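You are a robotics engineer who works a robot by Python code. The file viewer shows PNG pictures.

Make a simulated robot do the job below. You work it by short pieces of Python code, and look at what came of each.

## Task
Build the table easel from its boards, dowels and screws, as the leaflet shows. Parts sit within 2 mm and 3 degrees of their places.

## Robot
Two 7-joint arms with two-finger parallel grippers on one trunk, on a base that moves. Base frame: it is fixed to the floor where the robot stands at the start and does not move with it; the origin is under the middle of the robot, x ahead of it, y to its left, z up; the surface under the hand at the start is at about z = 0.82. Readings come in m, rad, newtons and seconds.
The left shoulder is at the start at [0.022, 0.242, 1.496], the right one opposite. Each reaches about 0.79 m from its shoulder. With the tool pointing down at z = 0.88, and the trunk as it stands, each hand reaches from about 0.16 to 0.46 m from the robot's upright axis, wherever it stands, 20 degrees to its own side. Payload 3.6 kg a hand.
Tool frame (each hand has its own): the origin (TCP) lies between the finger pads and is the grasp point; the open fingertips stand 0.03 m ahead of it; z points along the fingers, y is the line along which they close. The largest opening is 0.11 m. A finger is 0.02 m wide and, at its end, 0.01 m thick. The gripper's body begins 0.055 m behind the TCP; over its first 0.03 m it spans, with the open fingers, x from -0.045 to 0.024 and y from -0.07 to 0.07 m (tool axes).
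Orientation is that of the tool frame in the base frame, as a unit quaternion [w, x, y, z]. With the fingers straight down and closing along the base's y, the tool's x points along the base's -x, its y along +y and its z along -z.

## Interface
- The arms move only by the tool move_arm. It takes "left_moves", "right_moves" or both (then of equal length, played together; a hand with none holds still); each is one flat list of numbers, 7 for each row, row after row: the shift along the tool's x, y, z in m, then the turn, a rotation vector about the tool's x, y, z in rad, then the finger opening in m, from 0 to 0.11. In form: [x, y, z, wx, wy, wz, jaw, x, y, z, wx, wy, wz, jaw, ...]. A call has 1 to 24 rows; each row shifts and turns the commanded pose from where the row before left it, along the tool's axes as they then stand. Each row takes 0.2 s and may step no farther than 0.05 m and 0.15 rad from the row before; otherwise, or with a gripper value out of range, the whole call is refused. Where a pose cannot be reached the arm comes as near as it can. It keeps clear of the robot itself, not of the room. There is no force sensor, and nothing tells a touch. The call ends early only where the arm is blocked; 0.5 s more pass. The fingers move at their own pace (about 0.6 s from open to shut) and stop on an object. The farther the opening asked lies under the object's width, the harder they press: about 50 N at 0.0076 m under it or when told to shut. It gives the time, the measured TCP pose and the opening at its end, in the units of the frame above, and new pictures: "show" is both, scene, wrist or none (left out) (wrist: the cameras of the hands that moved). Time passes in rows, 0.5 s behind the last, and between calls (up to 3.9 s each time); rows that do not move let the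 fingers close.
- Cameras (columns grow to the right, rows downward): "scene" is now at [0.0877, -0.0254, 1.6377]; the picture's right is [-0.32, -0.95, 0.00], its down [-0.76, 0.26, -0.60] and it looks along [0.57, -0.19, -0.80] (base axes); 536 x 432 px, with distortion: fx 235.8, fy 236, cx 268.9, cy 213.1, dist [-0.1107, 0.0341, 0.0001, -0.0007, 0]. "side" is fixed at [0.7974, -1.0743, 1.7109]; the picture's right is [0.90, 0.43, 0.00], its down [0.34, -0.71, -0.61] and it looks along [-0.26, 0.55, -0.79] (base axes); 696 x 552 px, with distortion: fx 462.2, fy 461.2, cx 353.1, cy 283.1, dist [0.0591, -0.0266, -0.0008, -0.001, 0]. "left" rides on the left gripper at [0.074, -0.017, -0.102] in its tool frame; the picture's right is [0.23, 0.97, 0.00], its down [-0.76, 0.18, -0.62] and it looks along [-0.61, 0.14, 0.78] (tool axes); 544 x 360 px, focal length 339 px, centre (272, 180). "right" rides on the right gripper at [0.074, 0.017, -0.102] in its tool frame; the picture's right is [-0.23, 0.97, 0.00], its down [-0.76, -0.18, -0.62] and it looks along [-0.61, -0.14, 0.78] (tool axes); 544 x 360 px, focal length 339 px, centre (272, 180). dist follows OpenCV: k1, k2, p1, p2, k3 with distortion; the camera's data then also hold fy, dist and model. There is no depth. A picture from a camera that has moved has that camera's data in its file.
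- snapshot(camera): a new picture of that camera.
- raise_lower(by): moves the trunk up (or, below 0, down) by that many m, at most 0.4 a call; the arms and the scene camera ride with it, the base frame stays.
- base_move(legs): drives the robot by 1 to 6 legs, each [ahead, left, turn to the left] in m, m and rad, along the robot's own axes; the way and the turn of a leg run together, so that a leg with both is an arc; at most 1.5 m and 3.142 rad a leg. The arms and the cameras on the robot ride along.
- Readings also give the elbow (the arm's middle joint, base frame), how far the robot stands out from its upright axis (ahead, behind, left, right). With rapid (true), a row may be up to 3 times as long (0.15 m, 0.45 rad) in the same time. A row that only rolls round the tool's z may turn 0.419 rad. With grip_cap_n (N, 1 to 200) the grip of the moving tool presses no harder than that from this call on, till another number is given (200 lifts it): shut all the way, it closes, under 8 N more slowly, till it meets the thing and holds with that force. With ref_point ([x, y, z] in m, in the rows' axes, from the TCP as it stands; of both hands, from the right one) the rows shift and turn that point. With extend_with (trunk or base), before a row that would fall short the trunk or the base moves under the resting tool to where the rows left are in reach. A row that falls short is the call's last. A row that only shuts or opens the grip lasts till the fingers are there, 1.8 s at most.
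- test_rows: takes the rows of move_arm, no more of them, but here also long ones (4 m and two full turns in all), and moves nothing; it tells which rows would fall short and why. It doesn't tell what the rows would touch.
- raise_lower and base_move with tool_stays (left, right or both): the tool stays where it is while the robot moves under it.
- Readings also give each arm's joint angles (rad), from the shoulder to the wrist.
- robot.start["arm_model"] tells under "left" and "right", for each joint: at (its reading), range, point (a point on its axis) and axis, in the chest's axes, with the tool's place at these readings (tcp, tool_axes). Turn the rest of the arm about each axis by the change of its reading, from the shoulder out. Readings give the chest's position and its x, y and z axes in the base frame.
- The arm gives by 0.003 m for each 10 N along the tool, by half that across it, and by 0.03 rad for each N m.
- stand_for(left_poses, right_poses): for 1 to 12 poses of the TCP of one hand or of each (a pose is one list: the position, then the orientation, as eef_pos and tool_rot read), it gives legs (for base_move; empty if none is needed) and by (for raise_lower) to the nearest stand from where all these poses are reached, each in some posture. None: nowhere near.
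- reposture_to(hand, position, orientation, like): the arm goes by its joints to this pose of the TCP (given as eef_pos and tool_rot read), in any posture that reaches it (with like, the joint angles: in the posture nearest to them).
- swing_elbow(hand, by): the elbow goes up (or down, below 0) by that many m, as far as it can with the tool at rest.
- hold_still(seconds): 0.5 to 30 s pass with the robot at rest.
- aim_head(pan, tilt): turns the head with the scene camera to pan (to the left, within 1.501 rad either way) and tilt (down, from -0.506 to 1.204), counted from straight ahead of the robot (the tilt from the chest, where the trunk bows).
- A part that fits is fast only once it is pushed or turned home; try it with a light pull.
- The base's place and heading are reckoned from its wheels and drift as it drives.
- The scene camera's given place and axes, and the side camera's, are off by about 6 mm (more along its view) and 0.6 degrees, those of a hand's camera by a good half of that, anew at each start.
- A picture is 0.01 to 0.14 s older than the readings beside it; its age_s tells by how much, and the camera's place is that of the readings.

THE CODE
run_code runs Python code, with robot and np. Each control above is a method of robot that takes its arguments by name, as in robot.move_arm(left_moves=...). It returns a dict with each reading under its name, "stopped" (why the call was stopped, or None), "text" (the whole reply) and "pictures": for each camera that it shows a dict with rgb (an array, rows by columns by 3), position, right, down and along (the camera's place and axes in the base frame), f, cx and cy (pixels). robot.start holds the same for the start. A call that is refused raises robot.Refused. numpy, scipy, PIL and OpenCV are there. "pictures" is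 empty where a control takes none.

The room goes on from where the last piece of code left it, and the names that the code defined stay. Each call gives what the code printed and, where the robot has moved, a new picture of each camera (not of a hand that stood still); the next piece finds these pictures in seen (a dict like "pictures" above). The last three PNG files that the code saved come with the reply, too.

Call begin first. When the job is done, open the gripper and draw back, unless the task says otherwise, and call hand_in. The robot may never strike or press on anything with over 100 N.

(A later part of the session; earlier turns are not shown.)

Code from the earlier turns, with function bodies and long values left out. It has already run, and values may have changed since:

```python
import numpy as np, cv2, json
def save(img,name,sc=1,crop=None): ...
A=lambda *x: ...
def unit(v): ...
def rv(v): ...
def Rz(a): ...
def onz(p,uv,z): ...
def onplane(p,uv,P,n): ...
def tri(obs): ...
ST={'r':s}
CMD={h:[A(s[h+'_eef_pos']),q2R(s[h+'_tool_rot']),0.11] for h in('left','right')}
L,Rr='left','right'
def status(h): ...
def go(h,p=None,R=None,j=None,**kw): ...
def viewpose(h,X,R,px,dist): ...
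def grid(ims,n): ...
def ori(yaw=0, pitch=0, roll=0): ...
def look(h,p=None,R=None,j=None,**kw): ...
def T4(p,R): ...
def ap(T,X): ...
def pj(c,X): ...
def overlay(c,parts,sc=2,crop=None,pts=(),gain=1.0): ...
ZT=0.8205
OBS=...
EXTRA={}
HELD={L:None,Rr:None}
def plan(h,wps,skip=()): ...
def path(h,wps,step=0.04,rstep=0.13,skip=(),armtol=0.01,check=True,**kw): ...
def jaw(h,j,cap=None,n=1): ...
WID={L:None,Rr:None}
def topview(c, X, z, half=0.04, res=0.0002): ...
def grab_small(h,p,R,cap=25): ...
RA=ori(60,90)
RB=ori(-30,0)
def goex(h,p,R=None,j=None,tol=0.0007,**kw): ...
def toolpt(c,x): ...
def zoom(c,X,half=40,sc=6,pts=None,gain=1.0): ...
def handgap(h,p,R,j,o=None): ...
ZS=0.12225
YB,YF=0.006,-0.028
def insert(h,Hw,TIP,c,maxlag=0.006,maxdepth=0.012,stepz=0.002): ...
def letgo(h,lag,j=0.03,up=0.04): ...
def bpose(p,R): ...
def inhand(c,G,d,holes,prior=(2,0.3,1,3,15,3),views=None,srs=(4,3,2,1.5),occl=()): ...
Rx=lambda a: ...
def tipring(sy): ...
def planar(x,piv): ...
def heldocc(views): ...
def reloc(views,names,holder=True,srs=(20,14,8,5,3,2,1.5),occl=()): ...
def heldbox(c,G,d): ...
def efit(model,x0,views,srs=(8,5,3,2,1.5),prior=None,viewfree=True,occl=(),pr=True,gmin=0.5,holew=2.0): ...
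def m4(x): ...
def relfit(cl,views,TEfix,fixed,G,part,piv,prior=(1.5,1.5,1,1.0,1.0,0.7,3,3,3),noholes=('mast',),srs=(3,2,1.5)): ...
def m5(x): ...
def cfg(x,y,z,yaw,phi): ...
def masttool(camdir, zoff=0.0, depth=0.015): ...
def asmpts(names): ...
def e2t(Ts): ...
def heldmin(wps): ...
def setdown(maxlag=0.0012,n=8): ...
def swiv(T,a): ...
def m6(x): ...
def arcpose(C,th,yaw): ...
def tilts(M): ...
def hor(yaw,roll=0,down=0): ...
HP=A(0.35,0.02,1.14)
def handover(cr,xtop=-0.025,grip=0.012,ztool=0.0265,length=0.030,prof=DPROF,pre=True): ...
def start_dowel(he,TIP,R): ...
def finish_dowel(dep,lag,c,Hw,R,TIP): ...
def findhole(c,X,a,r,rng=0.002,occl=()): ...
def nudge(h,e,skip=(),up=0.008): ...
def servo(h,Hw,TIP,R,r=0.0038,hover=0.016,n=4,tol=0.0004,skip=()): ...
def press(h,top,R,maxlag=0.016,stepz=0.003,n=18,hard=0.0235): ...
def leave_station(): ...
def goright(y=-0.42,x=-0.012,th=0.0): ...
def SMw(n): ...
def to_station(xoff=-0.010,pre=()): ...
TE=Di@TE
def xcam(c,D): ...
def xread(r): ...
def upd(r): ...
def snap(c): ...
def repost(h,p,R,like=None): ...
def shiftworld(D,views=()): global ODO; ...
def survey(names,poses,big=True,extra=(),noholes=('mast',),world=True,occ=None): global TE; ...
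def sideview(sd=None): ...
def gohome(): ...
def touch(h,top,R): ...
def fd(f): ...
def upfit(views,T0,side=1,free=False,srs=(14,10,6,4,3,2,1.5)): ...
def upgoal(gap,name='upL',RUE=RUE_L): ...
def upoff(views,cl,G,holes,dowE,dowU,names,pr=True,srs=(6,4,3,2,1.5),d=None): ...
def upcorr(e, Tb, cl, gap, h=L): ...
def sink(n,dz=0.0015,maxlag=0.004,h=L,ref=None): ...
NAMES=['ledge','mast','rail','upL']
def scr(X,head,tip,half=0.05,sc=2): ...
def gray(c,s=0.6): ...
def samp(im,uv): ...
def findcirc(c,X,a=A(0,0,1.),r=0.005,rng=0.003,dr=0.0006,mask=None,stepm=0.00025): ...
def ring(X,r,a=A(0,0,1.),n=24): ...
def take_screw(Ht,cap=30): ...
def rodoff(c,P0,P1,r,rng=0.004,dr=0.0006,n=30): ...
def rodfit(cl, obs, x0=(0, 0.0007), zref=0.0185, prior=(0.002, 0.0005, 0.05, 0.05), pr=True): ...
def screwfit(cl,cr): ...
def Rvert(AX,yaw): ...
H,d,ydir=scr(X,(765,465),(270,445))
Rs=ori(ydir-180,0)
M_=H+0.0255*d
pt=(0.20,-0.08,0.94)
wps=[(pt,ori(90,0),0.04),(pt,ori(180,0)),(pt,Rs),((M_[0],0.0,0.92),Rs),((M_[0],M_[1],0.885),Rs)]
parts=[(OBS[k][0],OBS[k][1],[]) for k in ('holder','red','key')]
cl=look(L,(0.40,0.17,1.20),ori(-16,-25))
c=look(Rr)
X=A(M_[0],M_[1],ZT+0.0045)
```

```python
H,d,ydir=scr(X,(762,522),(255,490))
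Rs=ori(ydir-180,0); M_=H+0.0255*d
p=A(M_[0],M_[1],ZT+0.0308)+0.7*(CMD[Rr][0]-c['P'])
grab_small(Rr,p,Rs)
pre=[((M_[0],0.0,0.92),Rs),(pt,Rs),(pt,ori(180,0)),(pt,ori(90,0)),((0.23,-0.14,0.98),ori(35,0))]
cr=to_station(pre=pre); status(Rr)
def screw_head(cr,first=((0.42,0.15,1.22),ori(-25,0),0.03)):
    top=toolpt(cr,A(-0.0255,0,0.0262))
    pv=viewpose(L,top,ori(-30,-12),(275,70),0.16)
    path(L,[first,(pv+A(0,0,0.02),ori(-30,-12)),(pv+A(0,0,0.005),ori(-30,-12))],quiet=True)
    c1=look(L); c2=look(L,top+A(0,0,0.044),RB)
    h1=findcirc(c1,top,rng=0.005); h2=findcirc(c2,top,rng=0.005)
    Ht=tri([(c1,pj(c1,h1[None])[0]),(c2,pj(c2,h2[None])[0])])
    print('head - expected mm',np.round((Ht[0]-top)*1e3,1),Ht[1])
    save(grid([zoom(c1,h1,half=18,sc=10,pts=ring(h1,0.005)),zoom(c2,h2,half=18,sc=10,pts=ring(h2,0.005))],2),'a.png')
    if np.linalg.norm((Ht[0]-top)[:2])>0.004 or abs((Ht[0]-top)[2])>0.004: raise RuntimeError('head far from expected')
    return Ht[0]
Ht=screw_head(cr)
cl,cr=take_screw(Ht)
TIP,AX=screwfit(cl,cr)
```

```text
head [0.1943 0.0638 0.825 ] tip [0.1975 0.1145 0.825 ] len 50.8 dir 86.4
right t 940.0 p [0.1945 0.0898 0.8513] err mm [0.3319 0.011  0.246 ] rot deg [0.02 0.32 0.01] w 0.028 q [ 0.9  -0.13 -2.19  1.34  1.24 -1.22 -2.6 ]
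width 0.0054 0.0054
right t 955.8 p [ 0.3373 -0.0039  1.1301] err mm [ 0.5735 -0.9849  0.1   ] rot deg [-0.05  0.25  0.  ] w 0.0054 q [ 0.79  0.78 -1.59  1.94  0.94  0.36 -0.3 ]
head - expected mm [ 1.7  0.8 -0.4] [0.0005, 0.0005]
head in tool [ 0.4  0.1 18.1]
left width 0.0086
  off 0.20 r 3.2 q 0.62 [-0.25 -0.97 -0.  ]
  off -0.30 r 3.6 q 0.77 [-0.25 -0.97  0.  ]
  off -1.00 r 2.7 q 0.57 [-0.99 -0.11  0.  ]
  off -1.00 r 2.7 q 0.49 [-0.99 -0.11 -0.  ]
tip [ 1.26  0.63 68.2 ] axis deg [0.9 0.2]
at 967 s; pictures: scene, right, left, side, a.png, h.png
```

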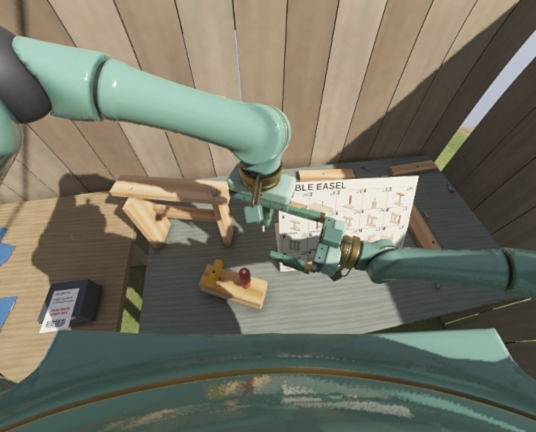

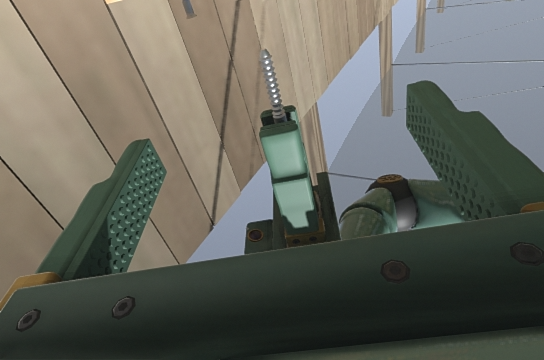

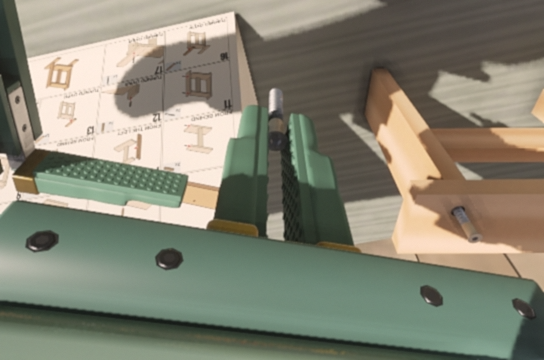

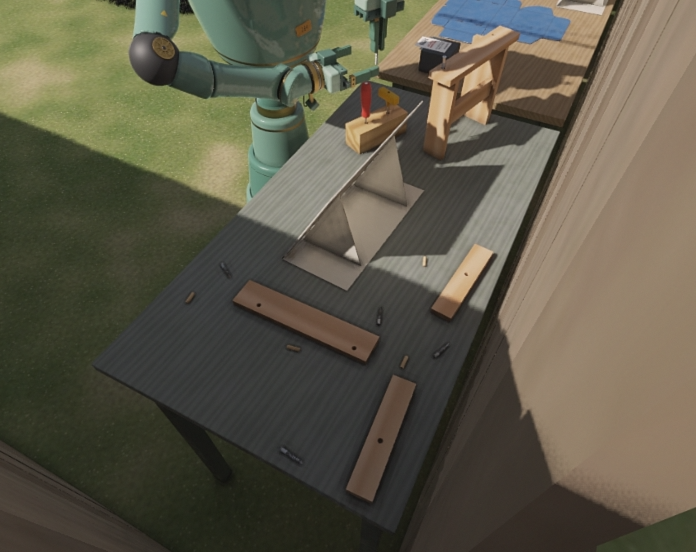

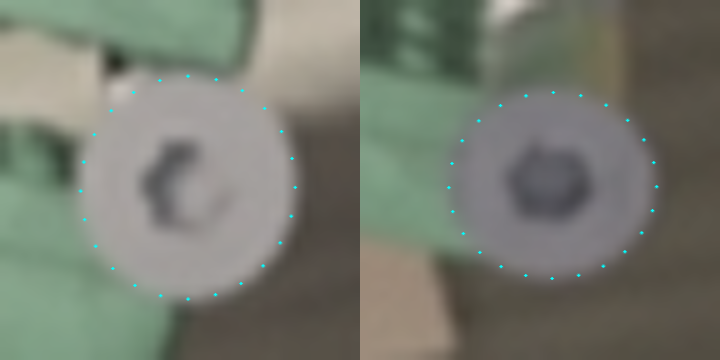

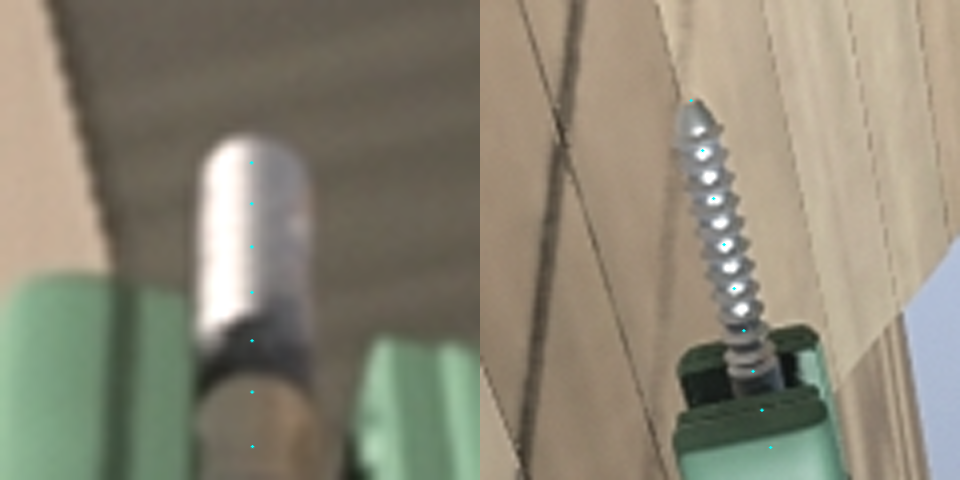

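```python
def aim_tip(Hw,TIP,R,hover=0.012,r=0.0054,n=3,tol=0.0005,usecirc=0.5):
    sk=tuple(EXTRA)
    p=Hw+A(0,0,hover)-R@TIP
    c=goex(L,p+A(0,0,0.012),R,tol=0.0015,step=0.025,skip=sk)
    c=look(L,CMD[L][0]-A(0,0,0.012),step=0.008,skip=sk)
    for i in range(n):
        hp=findcirc(c,Hw,r=r,rng=0.003)
        tgt=usecirc*hp+(1-usecirc)*Hw
        e=tgt-toolpt(c,TIP); e[2]=0
        print('circle-model',np.round((hp-Hw)[:2]*1e3,1),'hole-tip',np.round(e[:2]*1e3,2))
        if np.linalg.norm(e)<tol or i==n-1: break
        nudge(L,0.9*e,skip=sk); c=look(L)
    aim_tip.im=zoom(c,Hw,half=25,sc=9,pts=np.vstack([ring(hp,r),toolpt(c,TIP)[None],Hw[None]]))
    return c,tgt
def drop_screw(he,TIP,AX,yaw=-16):
    Hw=ap(TE,A(*he)); Rw=Rvert(AX,yaw)
    c,tgt=aim_tip(Hw,TIP,Rw)
    dep,lag,c=insert(L,tgt,TIP,c,maxlag=0.002,maxdepth=0.026,stepz=0.002)
    save(aim_tip.im,'a.png')
    if dep<0.017: raise RuntimeError('screw stopped early')
    letgo(L,lag,j=0.03,up=0.04)
    return Hw
go(L,(0.42,0.12,1.25),ori(-25,0),quiet=True)
survey(NAMES,[((0.50,0.22,1.25),ori(-16,-6)),((0.53,0.32,1.23),ori(-16,-6))])
Hw2=drop_screw((-0.140,YF,-ZS),TIP,AX)
c=look(L,Hw2+A(0,0,0.029+0.05),ori(-16,0))
top2=Hw2+A(0,0,0.029)
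h=findcirc(c,top2); print((h-top2)*1e3)
save(zoom(c,top2-A(0,0,0.01),half=35,sc=8,pts=ring(h,0.005)),'b.png')
```

```text
moved [-0.2 -0.1  0.8]
fit n 825 med px 0.18 in 0.96 x [ 0.33 -0.3   0.4  -1.58 -1.61 -0.57] sd [0.41 0.41 0.27 1.15 1.06 1.11]
circle-model [0.7 1.5] hole-tip [-0.25  0.69]
circle-model [-0.3  1.5] hole-tip [-0.01 -0.92]
circle-model [0.2 0.5] hole-tip [0.62 0.24]
(depth, lag) mm [(0.0, -0.1), (2.2, -0.2), (4.8, -0.8), (6.8, -0.8), (6.7, 1.3), (10.6, -0.7), (11.6, 0.4), (14.3, -0.3), (16.6, -0.7), (17.2, 0.7), (19.4, 0.5), (21.4, 0.5), (22.3, 1.7), (22.4, 3.6)] side [ 1.7 -1.1]
[-1.4463 -0.2969  0.    ]
at 992 s; pictures: scene, left, side, s.png, a.png, b.png
```

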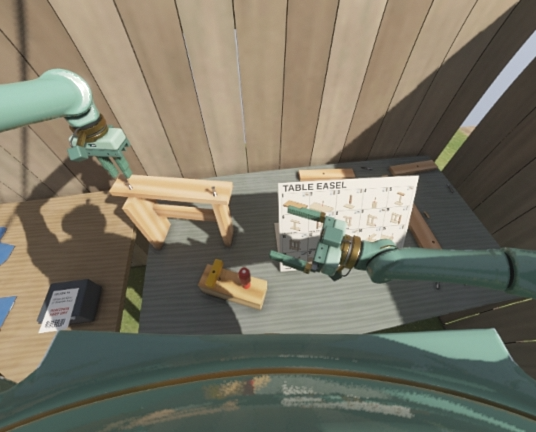

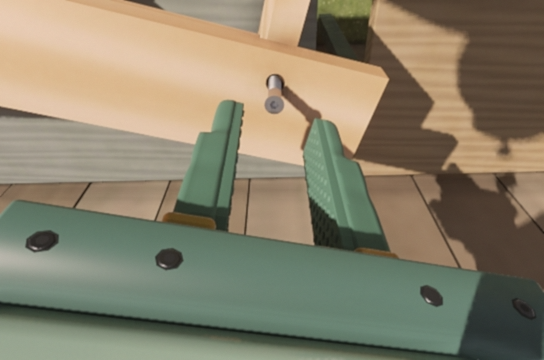

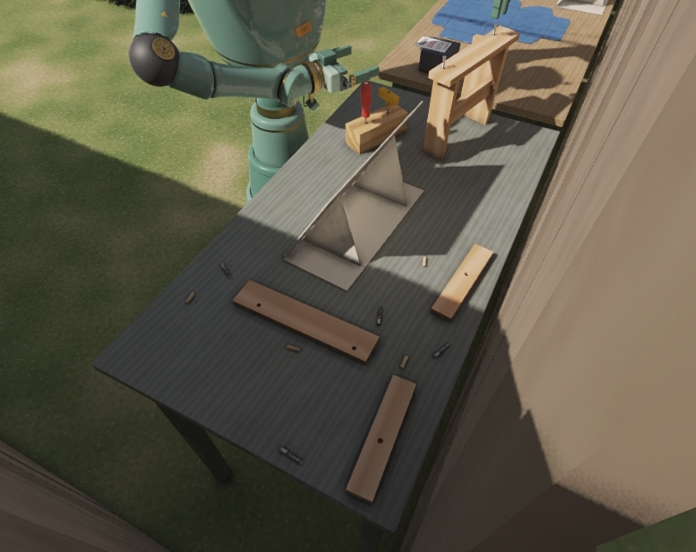

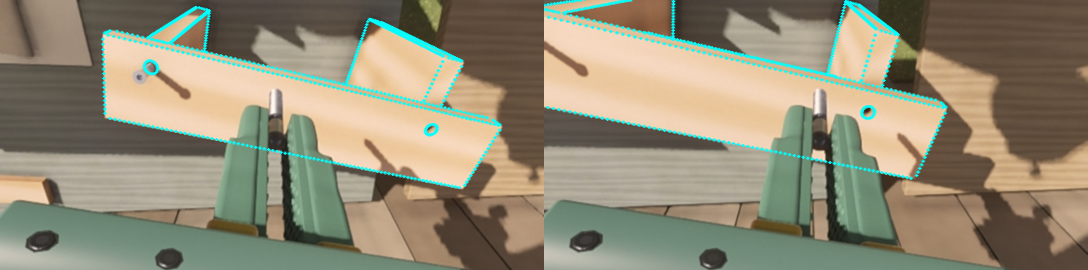

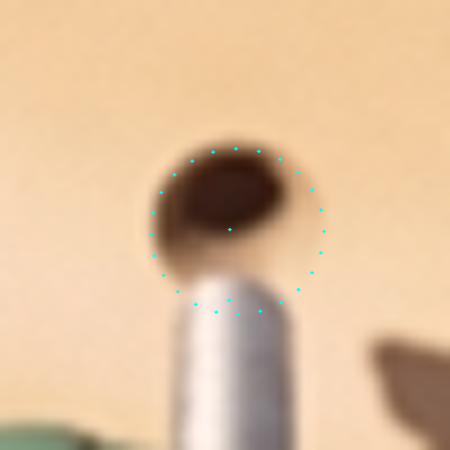

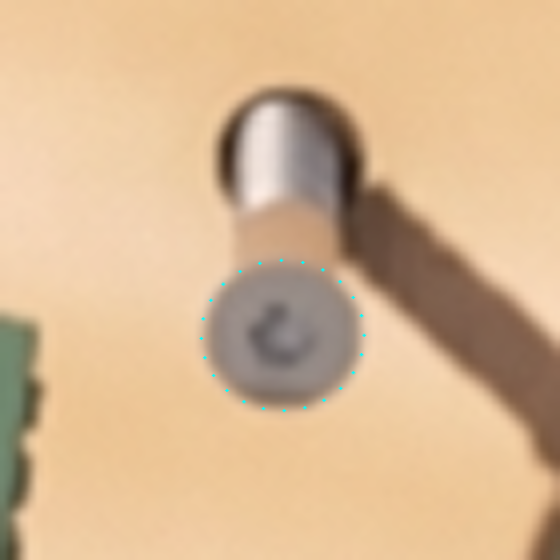

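```python
KEY=A(0.336,0.158,0.957)
wps=[((0.30,-0.09,1.10),ori(58,45),0.11),((0.26,-0.10,1.04),ori(55,15))]
path(Rr,wps,quiet=True)
go(L,(0.50,0.33,1.22),ori(-16,0),j=0.11,quiet=True)
k1=look(L,(0.39,0.20,1.12),ori(-26,-10))
k2=look(L,(0.375,0.15,1.06),ori(-26,-5))
k3=look(L,(0.30,0.20,1.04),ori(-60,12))
save(grid([zoom(k,KEY-A(0,0,0.015),half=70,sc=4,gain=1.3,pts=KEY[None]) for k in (k1,k2,k3)],3),'a.png')
```

```text
at 1002 s; pictures: scene, right, left, side, a.png
```

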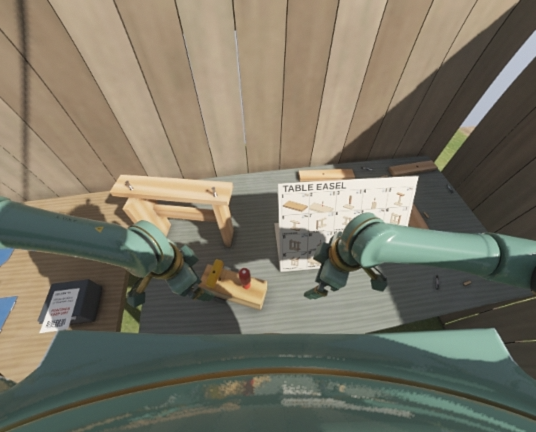

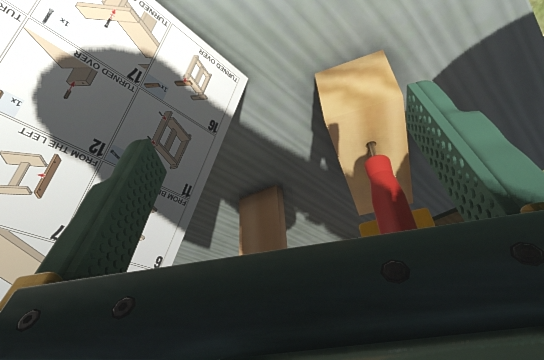

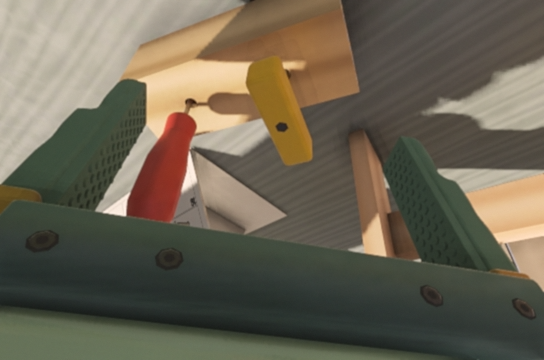

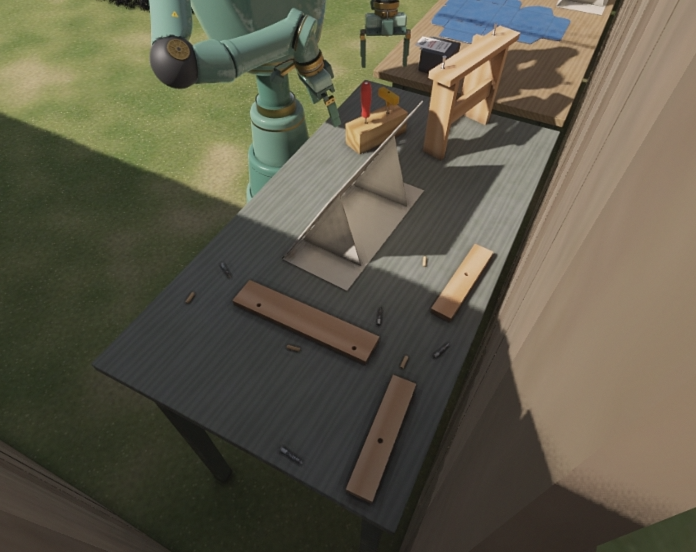

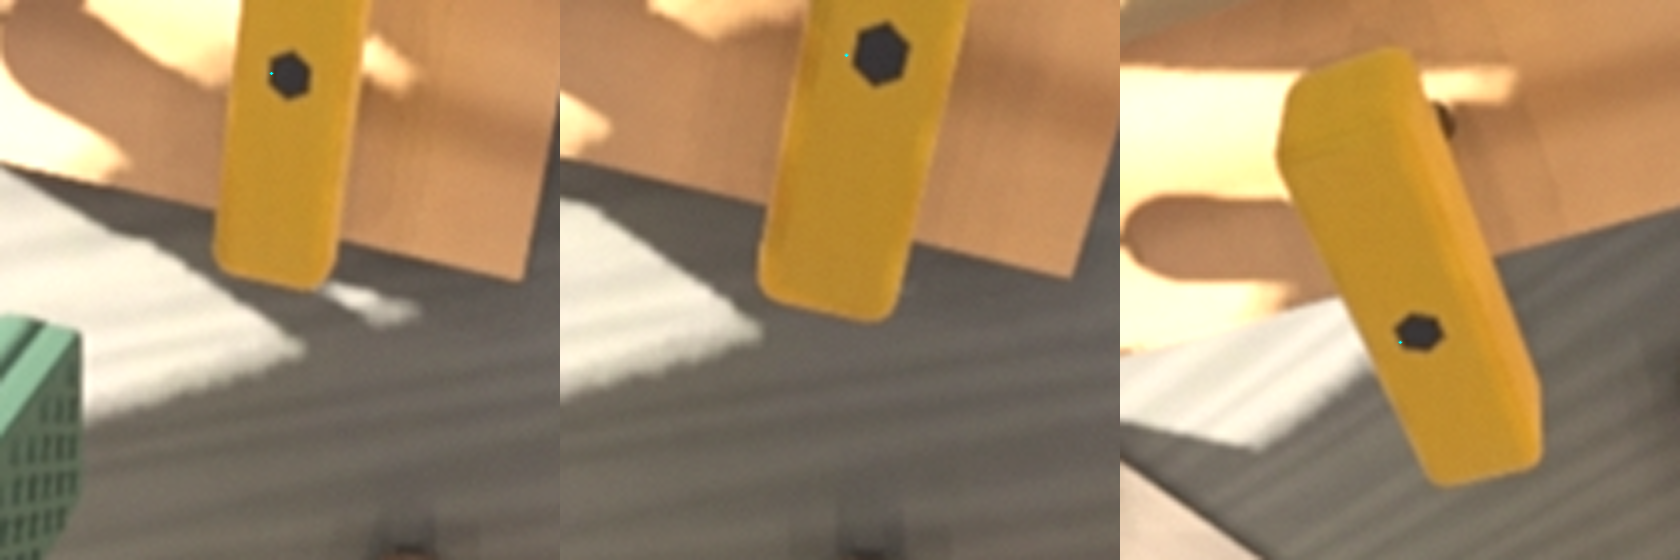

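```python
def darkblob(c,X,half=14,th=0.6):
    uv=pj(c,X[None])[0]; u0,v0=int(uv[0])-half,int(uv[1])-half
    g=c['rgb'][max(v0,0):v0+2*half+1,max(u0,0):u0+2*half+1,0].astype(float)
    lo=np.percentile(g,3); hi=np.percentile(g,60)
    m=(g<lo+0.5*(hi-lo)).astype(np.uint8)
    n,lab,stt,cen=cv2.connectedComponentsWithStats(m)
    i=1+np.argmin([np.linalg.norm(cen[k]-A(half,half)) if stt[k,4]>10 else 99 for k in range(1,n)])
    mm_=cv2.dilate((lab==i).astype(np.uint8),np.ones((3,3)))>0
    w=np.clip((hi-g)/(hi-lo),0,1)*mm_
    ys,xs=np.mgrid[:g.shape[0],:g.shape[1]]
    return A((w*xs).sum()/w.sum()+max(u0,0),(w*ys).sum()/w.sum()+max(v0,0))
KM=tri([(k,darkblob(k,KEY+A(0.001,0.003,0))) for k in (k1,k2,k3)]); print(KM)
def keymodel(x):
    R=rv(A(x[3],x[4],0)*1e-3)@Rz(np.radians(-26)+x[5]*1e-3)
    d=A(75+x[6],20+x[7],22+x[8])*1e-3
    return [(T4(KM[0]+A(*x[:3])*1e-3-R[:,2]*d[2]/2,R),d,[])]
xk=efit(keymodel,np.zeros(9),[k1,k2,k3],srs=(6,4,3,2),prior=(1,1,1,40,40,60,5,3,5))
MK=keymodel(xk); print(MK)
save(grid([overlay(k,MK,sc=4,crop=tuple(int(v) for v in (pj(k,KEY[None])[0][0]-70,max(0,pj(k,KEY[None])[0][1]-80),pj(k,KEY[None])[0][0]+70,max(0,pj(k,KEY[None])[0][1]-80)+150))) for k in (k1,k2,k3)],3),'a.png')
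```

```text
(array([0.3369, 0.1619, 0.9574]), [0.0008, 0.0008, 0.0003])
fit n 128 med px 0.2 in 0.81 x [  0.46   0.22  -0.77 -26.2   23.72 -14.25  -0.88   0.78  -1.08] sd [ 0.43  0.38  0.77 19.49 20.47  6.94  1.03  0.23  1.34]
[(array([[ 0.8923,  0.4507,  0.0237,  0.3371],
       [-0.4513,  0.892 ,  0.0262,  0.1619],
       [-0.0094, -0.0341,  0.9994,  0.9462],
       [ 0.    ,  0.    ,  0.    ,  1.    ]]), array([0.0741, 0.0208, 0.0209]), [])]
at 1002 s; pictures: a.png
```

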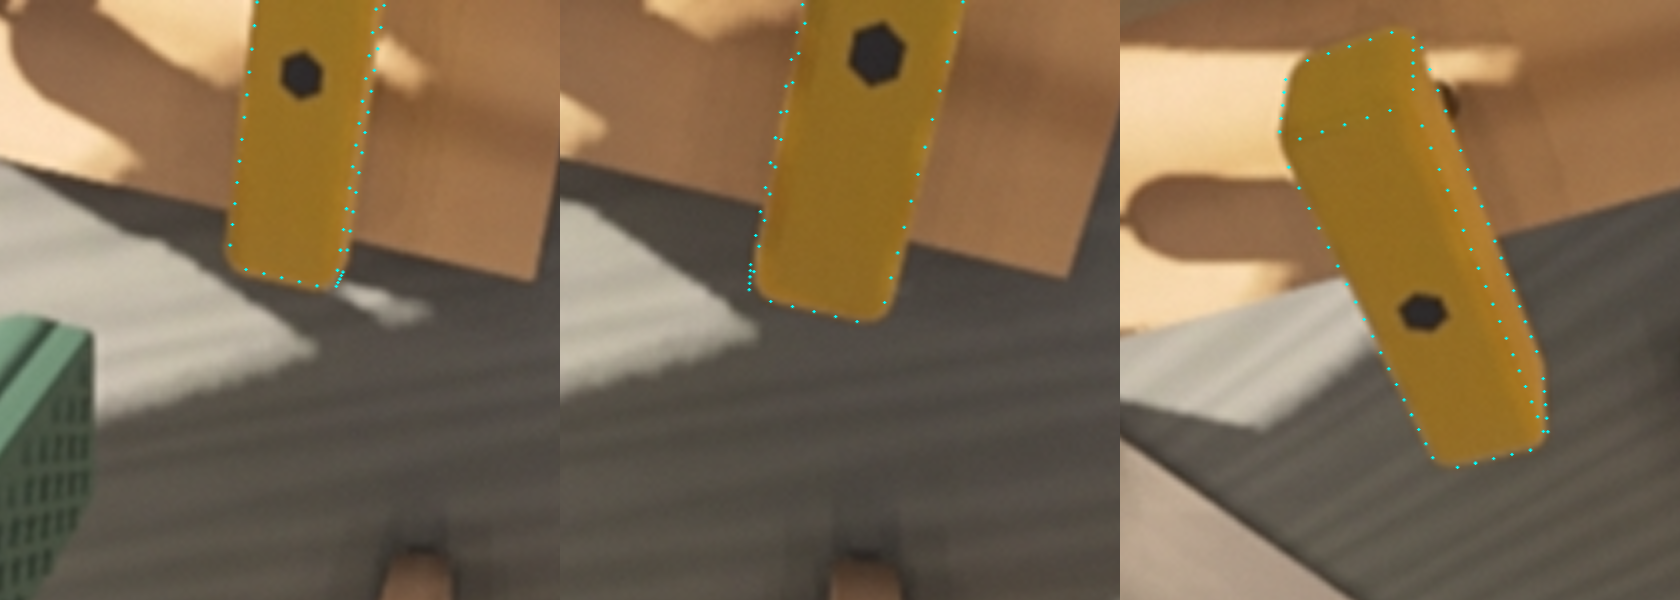

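```python
TK=MK[0][0]; dK=A(0.075,0.021,0.021)
yk=np.degrees(np.arctan2(TK[1,0],TK[0,0])); print(yk)
RK=ori(yk-90,0)
pk=TK[:3,3]+A(0,0,0.006)
wps=[((0.36,0.20,1.08),ori(-90,0),0.11),(pk+A(0,0,0.10),RK),(pk+A(0,0,0.05),RK)]
plan(L,wps+[(pk,RK)],skip=('key',))
path(L,wps,quiet=True)
k4=look(L); status(L)
uv=darkblob(k4,KM[0]); print(onz(k4,uv,KM[0][2]))
xk=efit(keymodel,xk,[k1,k2,k3,k4],srs=(4,3,2),prior=(1,1,1,40,40,60,5,3,5))
MK=keymodel(xk); print(MK)
save(overlay(k4,MK,sc=3,crop=(130,20,420,200)),'a.png')
```

```text
-26.82573994262483
hand {'red': 0.029} arm {} q [ 1.3   0.54 -2.16  1.83  1.36 -1.13 -0.02] True | every row is in reach
left t 1004.8 p [0.3381 0.1604 1.0015] err mm [ 1.0293 -1.5195 -0.725 ] rot deg [-0.08  0.35  0.05] w 0.1096 q [ 1.44  0.58 -2.16  1.98  1.48 -1.2   0.02]
[0.3373 0.1619 0.9574]
fit n 181 med px 0.26 in 0.81 x [  0.64   0.12  -1.79 -38.17  11.28 -10.39  -0.95   0.73  -1.65] sd [ 0.3   0.31  0.63 14.   14.92  5.2   0.39  0.22  0.77]
[(array([[ 0.8942,  0.4475,  0.0113,  0.3374],
       [-0.4476,  0.8934,  0.0382,  0.1617],
       [ 0.007 , -0.0392,  0.9992,  0.9455],
       [ 0.    ,  0.    ,  0.    ,  1.    ]]), array([0.0741, 0.0207, 0.0203]), [])]
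at 1005 s; pictures: scene, left, side, a.png
```

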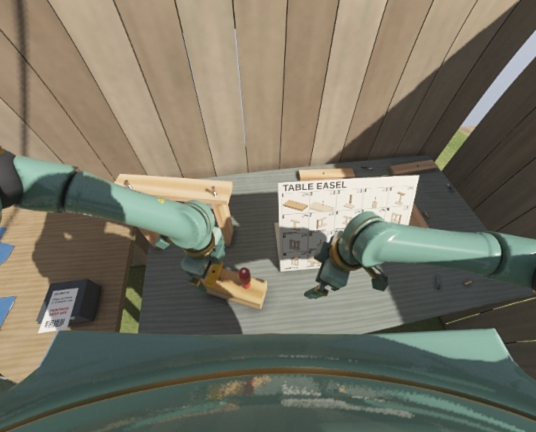

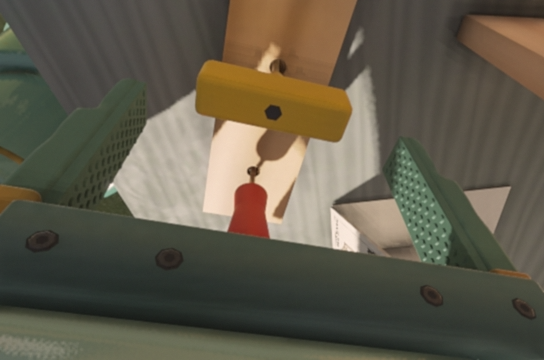

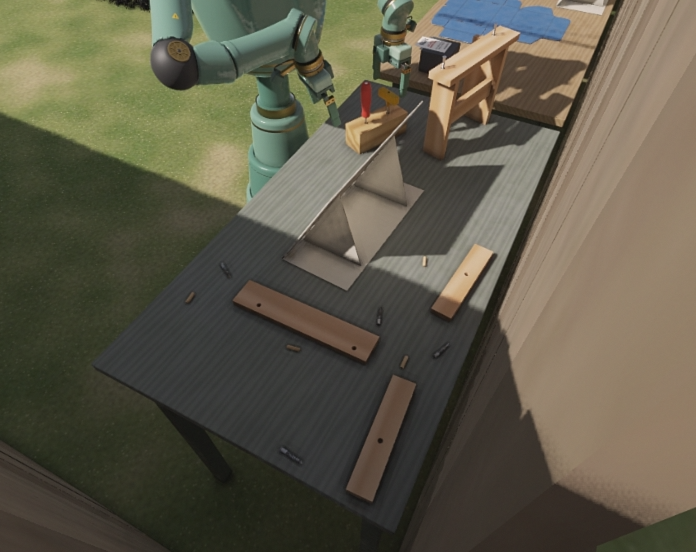

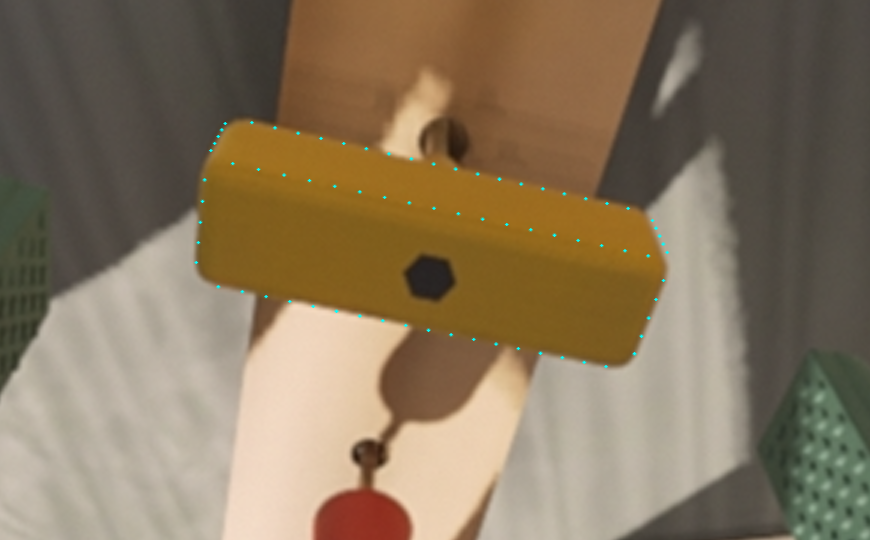

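```python
TK=MK[0][0]; yk=np.degrees(np.arctan2(TK[1,0],TK[0,0]))
RK=TK[:3,:3]@ori(-90,0)
KH=findcirc(k4,A(0.3368,0.1595,0.891),r=0.0052,rng=0.004,mask=lambda P:(P-A(0.3368,0.1595,0.891))@A(0.447,0.894,0)>-0.002); print('holder hole',KH)
pk=TK[:3,3]-RK@A(0,0.0007,0.006)
sk=('key',)
c=goex(L,pk-RK[:,2]*0.03,RK,skip=sk)
c=look(L,CMD[L][0]+RK[:,2]*0.03,step=0.01,skip=sk)
print('handle in tool',np.round(c['R'].T@(TK[:3,3]-c['P'])*1e3,1))
jaw(L,0.0,cap=12); print(ST['r']['left_width'])
jaw(L,0.0,cap=200,n=3); WID[L]=ST['r']['left_width']; print(WID[L])
cg=look(L); PKEY=(cg['P'].copy(),cg['R'].copy())
go(L,CMD[L][0]-RK[:,2]*0.085,step=0.012,quiet=True,skip=sk)
cl=look(L); status(L)
save(cl['rgb'],'a.png',4,crop=(190,20,370,200))
```

```text
holder hole [0.3393 0.1589 0.891 ]
handle in tool [0.6 1.3 5.5]
0.0759
0.0755
left t 1014.6 p [0.3354 0.1658 1.0343] err mm [-2.3699  0.3165 -2.1182] rot deg [-0.52 -0.11  0.4 ] w 0.0755 q [ 1.5   0.66 -2.13  2.08  1.52 -1.22  0.02]
at 1015 s; pictures: scene, left, side, a.png
```

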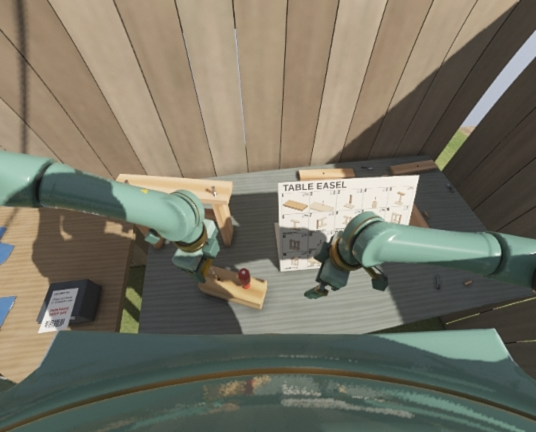

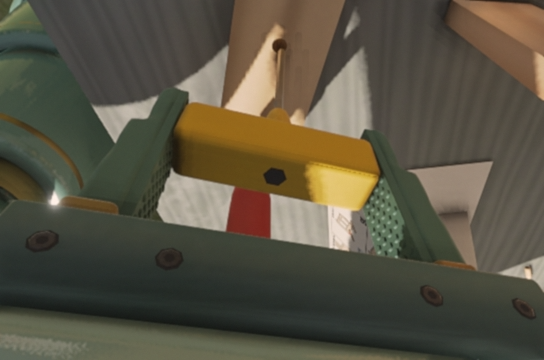

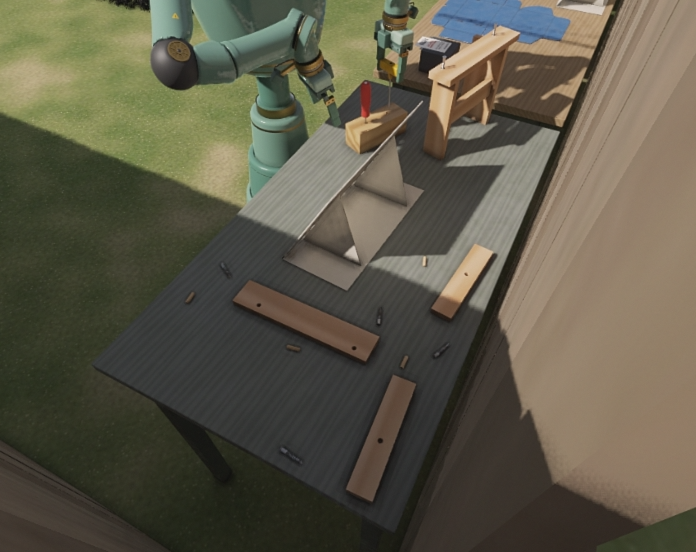

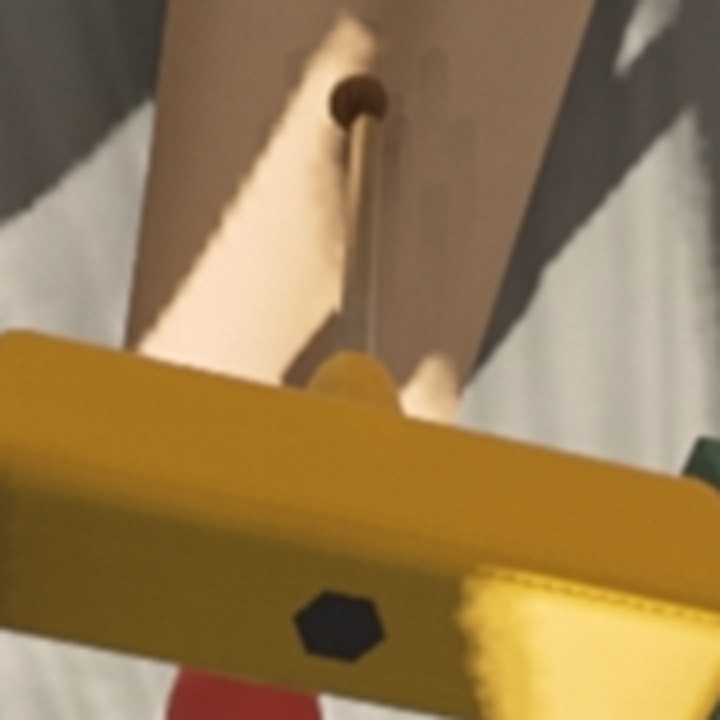

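```python
OBS_key=OBS.pop('key')
HELD[L]=np.array([A(0,0,z) for z in np.arange(0.02,0.126,0.015)])
path(L,[(CMD[L][0]+A(0,0,0.06),None),((0.39,0.17,1.20),ori(-110,0))],quiet=True)
pr_=(0.315,0.02,1.105); Rr_=ori(58,62)
plan(Rr,[((0.29,-0.07,1.09),ori(58,45)),(pr_,Rr_)]); print(handgap(Rr,A(*pr_),Rr_,0.11))
path(Rr,[((0.29,-0.07,1.09),ori(58,45)),(pr_,Rr_)],quiet=True)
KV=[]
for yaw in (-110,-20):
    cl=look(L,(0.39,0.17,1.20),ori(yaw,0)); cr=look(Rr); KV.append((cl,cr))
ims=[]
for cl,cr in KV:
    P=np.array([toolpt(cl,A(0,0.0007,z)) for z in np.arange(0.02,0.131,0.01)])
    ims.append(overlay(cr,[],sc=2,crop=(130,0,430,270),pts=P))
save(grid(ims,2),'a.png')
```

```text
hand {} arm {} q [ 0.53  0.68 -1.2   2.15  0.77 -0.68  0.32] True | every row is in reach
0.1324386689022698
at 1024 s; pictures: scene, right, left, side, a.png
```

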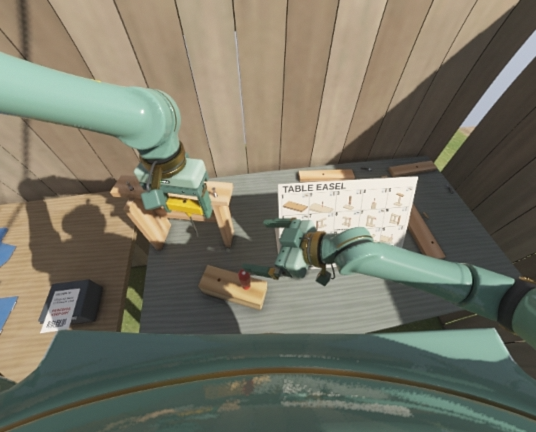

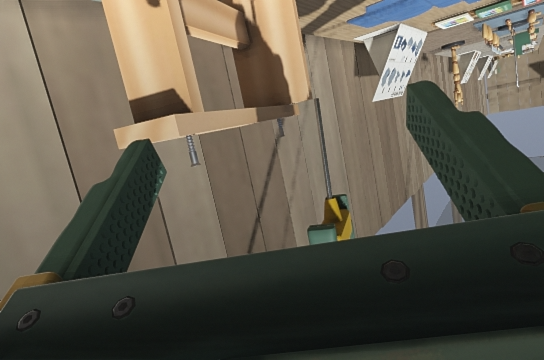

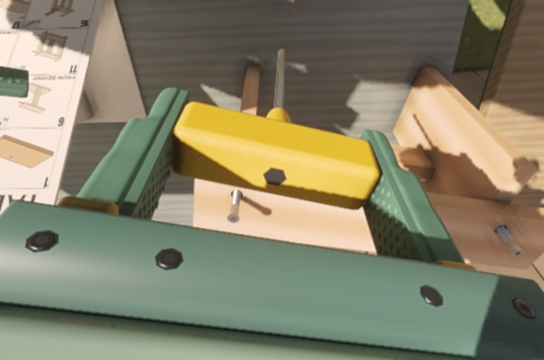

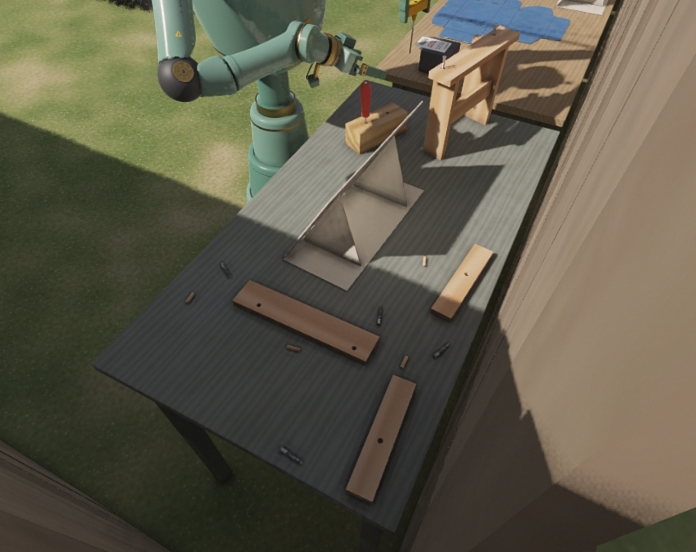

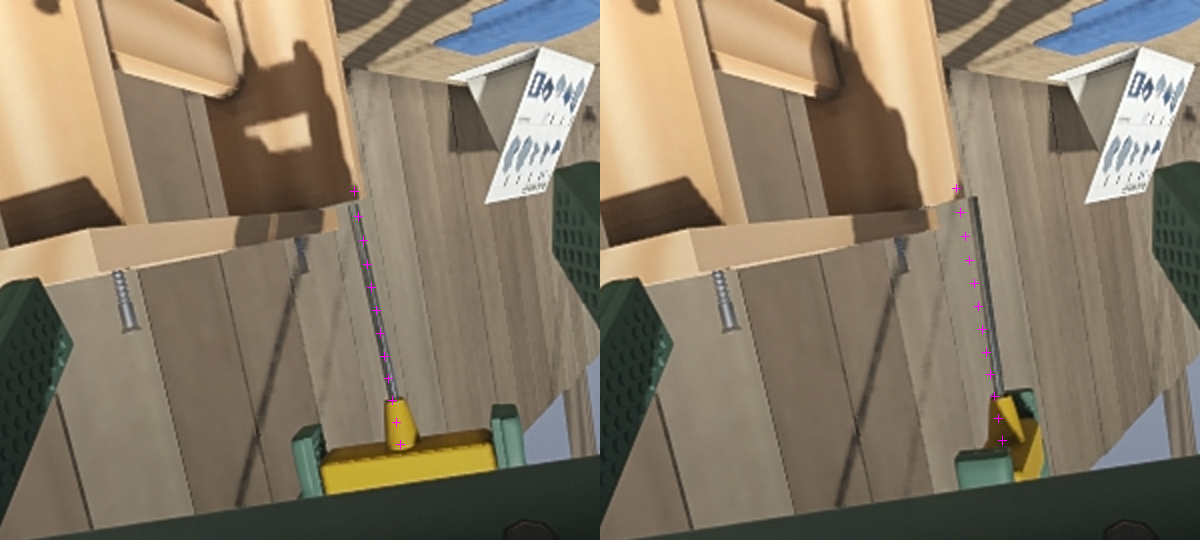

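```python
def keytip_px(cl,guess=(281,48)):
    # tip of the shaft in the left picture: strongest end of the bar
    return guess
for cl,cr in KV:
    for z0,z1 in ((0.05,0.08),(0.09,0.12)):
        o,s,rr,q=rodoff(cr,toolpt(cl,A(0,0.0007,z0)),toolpt(cl,A(0,0.0007,z1)),0.0022,rng=0.008,dr=0.0005)
        print(z0,round(o*1e3,2),np.round(cl['R'].T@s,2),rr,round(q,2))
# station
go(L,(0.41,0.16,1.27),RB,quiet=True)
path(Rr,[((0.325,-0.03,1.125),ori(58,80),0.035),(HP+A(0,0,-0.01)-0.0265*RA[:,2],RA)],quiet=True)
cr=look(Rr)
tgt=toolpt(cr,A(0,0,0.018))      # point between the right pads
pL=tgt-RB@A(0.003,0.0007,0.113)
print(pL,handgap(L,pL,RB,0.076))
path(L,[(pL+0.06*RA[:,2]+A(0,0,0.0),RB),(pL,RB)],quiet=True,step=0.02)
cl=look(L); cr=look(Rr)
```

```text
0.05 -0.3 [-0.2   0.98 -0.  ] 0.0022000000000000006 0.61
0.09 1.0 [-0.2   0.98  0.  ] 0.0023000000000000004 0.65
0.05 -3.2 [-0.98 -0.2  -0.  ] 0.0023000000000000004 0.61
0.09 -4.9 [-0.98 -0.2  -0.  ] 0.0021000000000000003 0.62
[0.348  0.0101 1.2425] 0.042601743600090905
at 1030 s; pictures: scene, right, left, side
```

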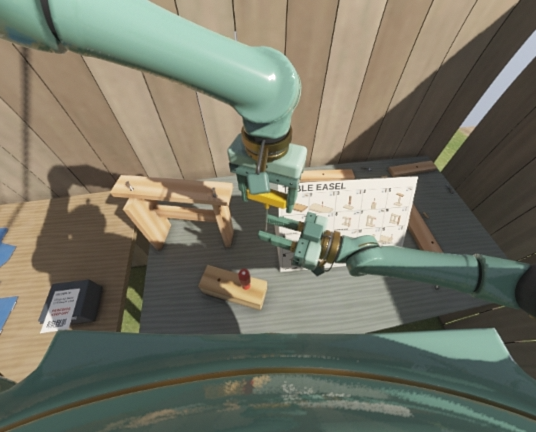

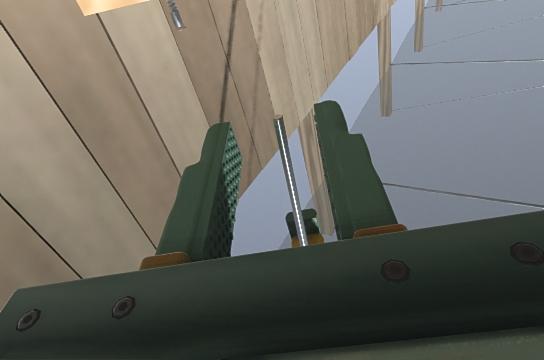

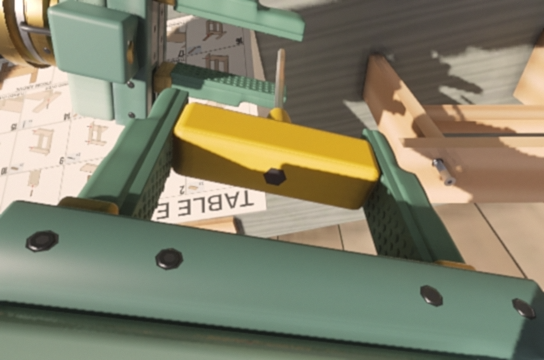

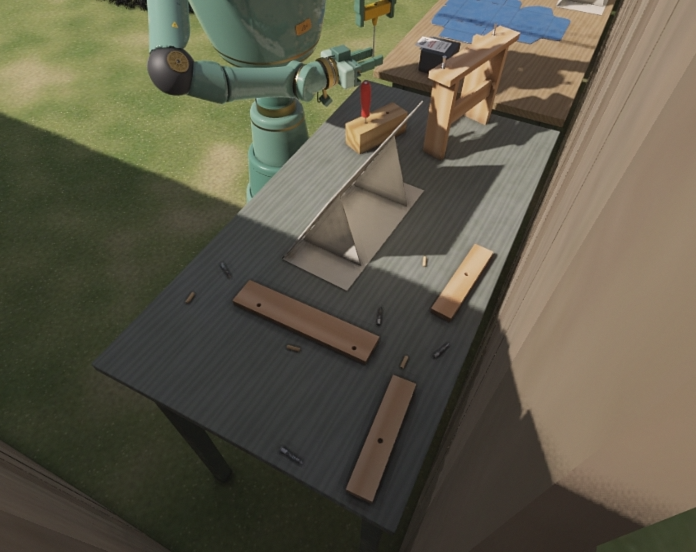

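```python
def zpx(c,uv,half=14,sc=20,gain=1.0):
    u0,v0=int(round(uv[0]))-half,int(round(uv[1]))-half
    im=cv2.resize(np.clip(c['rgb'][v0:v0+2*half,u0:u0+2*half]*gain,0,255).astype(np.uint8),None,fx=sc,fy=sc,interpolation=cv2.INTER_CUBIC)
    print('origin px',u0,v0,'(px = origin + zoomed/%d - 0.5)'%sc)
    return im
save(grid([zpx(cl,(281,52)),zpx(cr,(279,120))],2),'a.png')
def intool(cl,uv,z):
    X=onplane(cl,uv,toolpt(cl,A(0,0,z)),cl['R'][:,2]); return cl['R'].T@(X-cl['P'])
uvm=darkblob(cl,toolpt(cl,A(0,0,-0.005))); print(uvm,[np.round(intool(cl,uvm,z)*1e3,2) for z in (-0.0055,-0.0045)])
print(pj(cl,np.array([toolpt(cl,A(0,0,0.125)),toolpt(cl,A(0.002,0,0.125))])))
```

```text
origin px 267 38 (px = origin + zoomed/20 - 0.5)
origin px 265 106 (px = origin + zoomed/20 - 0.5)
[274.8465 177.5808] [array([-0.22,  0.32, -5.5 ]), array([-0.97,  0.5 , -4.5 ])]
[[272.9034  57.3232]
 [273.5875  54.3614]]
at 1030 s; pictures: a.png
```

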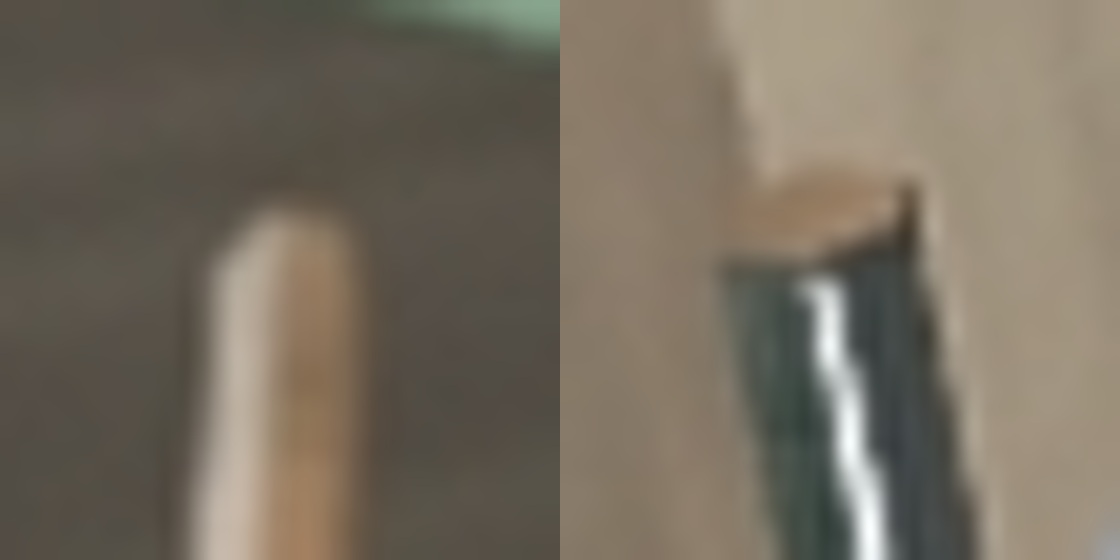

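```python
Xt,er=tri([(cl,A(280.9,50.9)),(cr,A(277.4,116.15))]); kt=cl['R'].T@(Xt-cl['P']); print(kt*1e3,er)
ZK=kt[2]; kt=intool(cl,A(280.9,50.9),ZK); km=intool(cl,uvm,-0.0052)
LK=np.linalg.norm(kt-km); kax=unit(kt-km); print('tip',kt*1e3,'mark',km*1e3,'len',LK,'tilt deg',np.degrees(kax[:2]))
Rv=Rvert(kax,-30)
mid=km+kax*(LK-0.035)
tgt=toolpt(cr,A(0,0,0.018))
c=goex(L,tgt-Rv@mid,Rv,step=0.01)
cr=look(Rr); cl=look(L)
for z0,z1 in ((0.025,0.05),(0.06,0.085),(0.095,0.12)):
    P0,P1=[toolpt(cl,km+kax*(z+0.005)) for z in (z0,z1)]
    o,s,rr,q=rodoff(cr,P0,P1,0.0022,rng=0.004,dr=0.0005)
    print(z0,round(o*1e3,2),'shaft in right tool',np.round(cr['R'].T@((P0+P1)/2+o*s-cr['P'])*1e3,1),round(q,2))
```

```text
[  5.9165   4.2216 124.3771] [0.0004, 0.0004]
tip [  5.4648   4.1285 124.3771] mark [-0.4448  0.3725 -5.2   ] len 0.12976616533631166 tilt deg [2.6093 1.6584]
0.025 -0.7 shaft in right tool [-52.2   0.9  18.1] 0.74
0.06 -0.5 shaft in right tool [-17.2   0.4  18.1] 0.91
0.095 -1.1 shaft in right tool [17.8  0.7 18.2] 1.05
at 1034 s; pictures: scene, left, side
```

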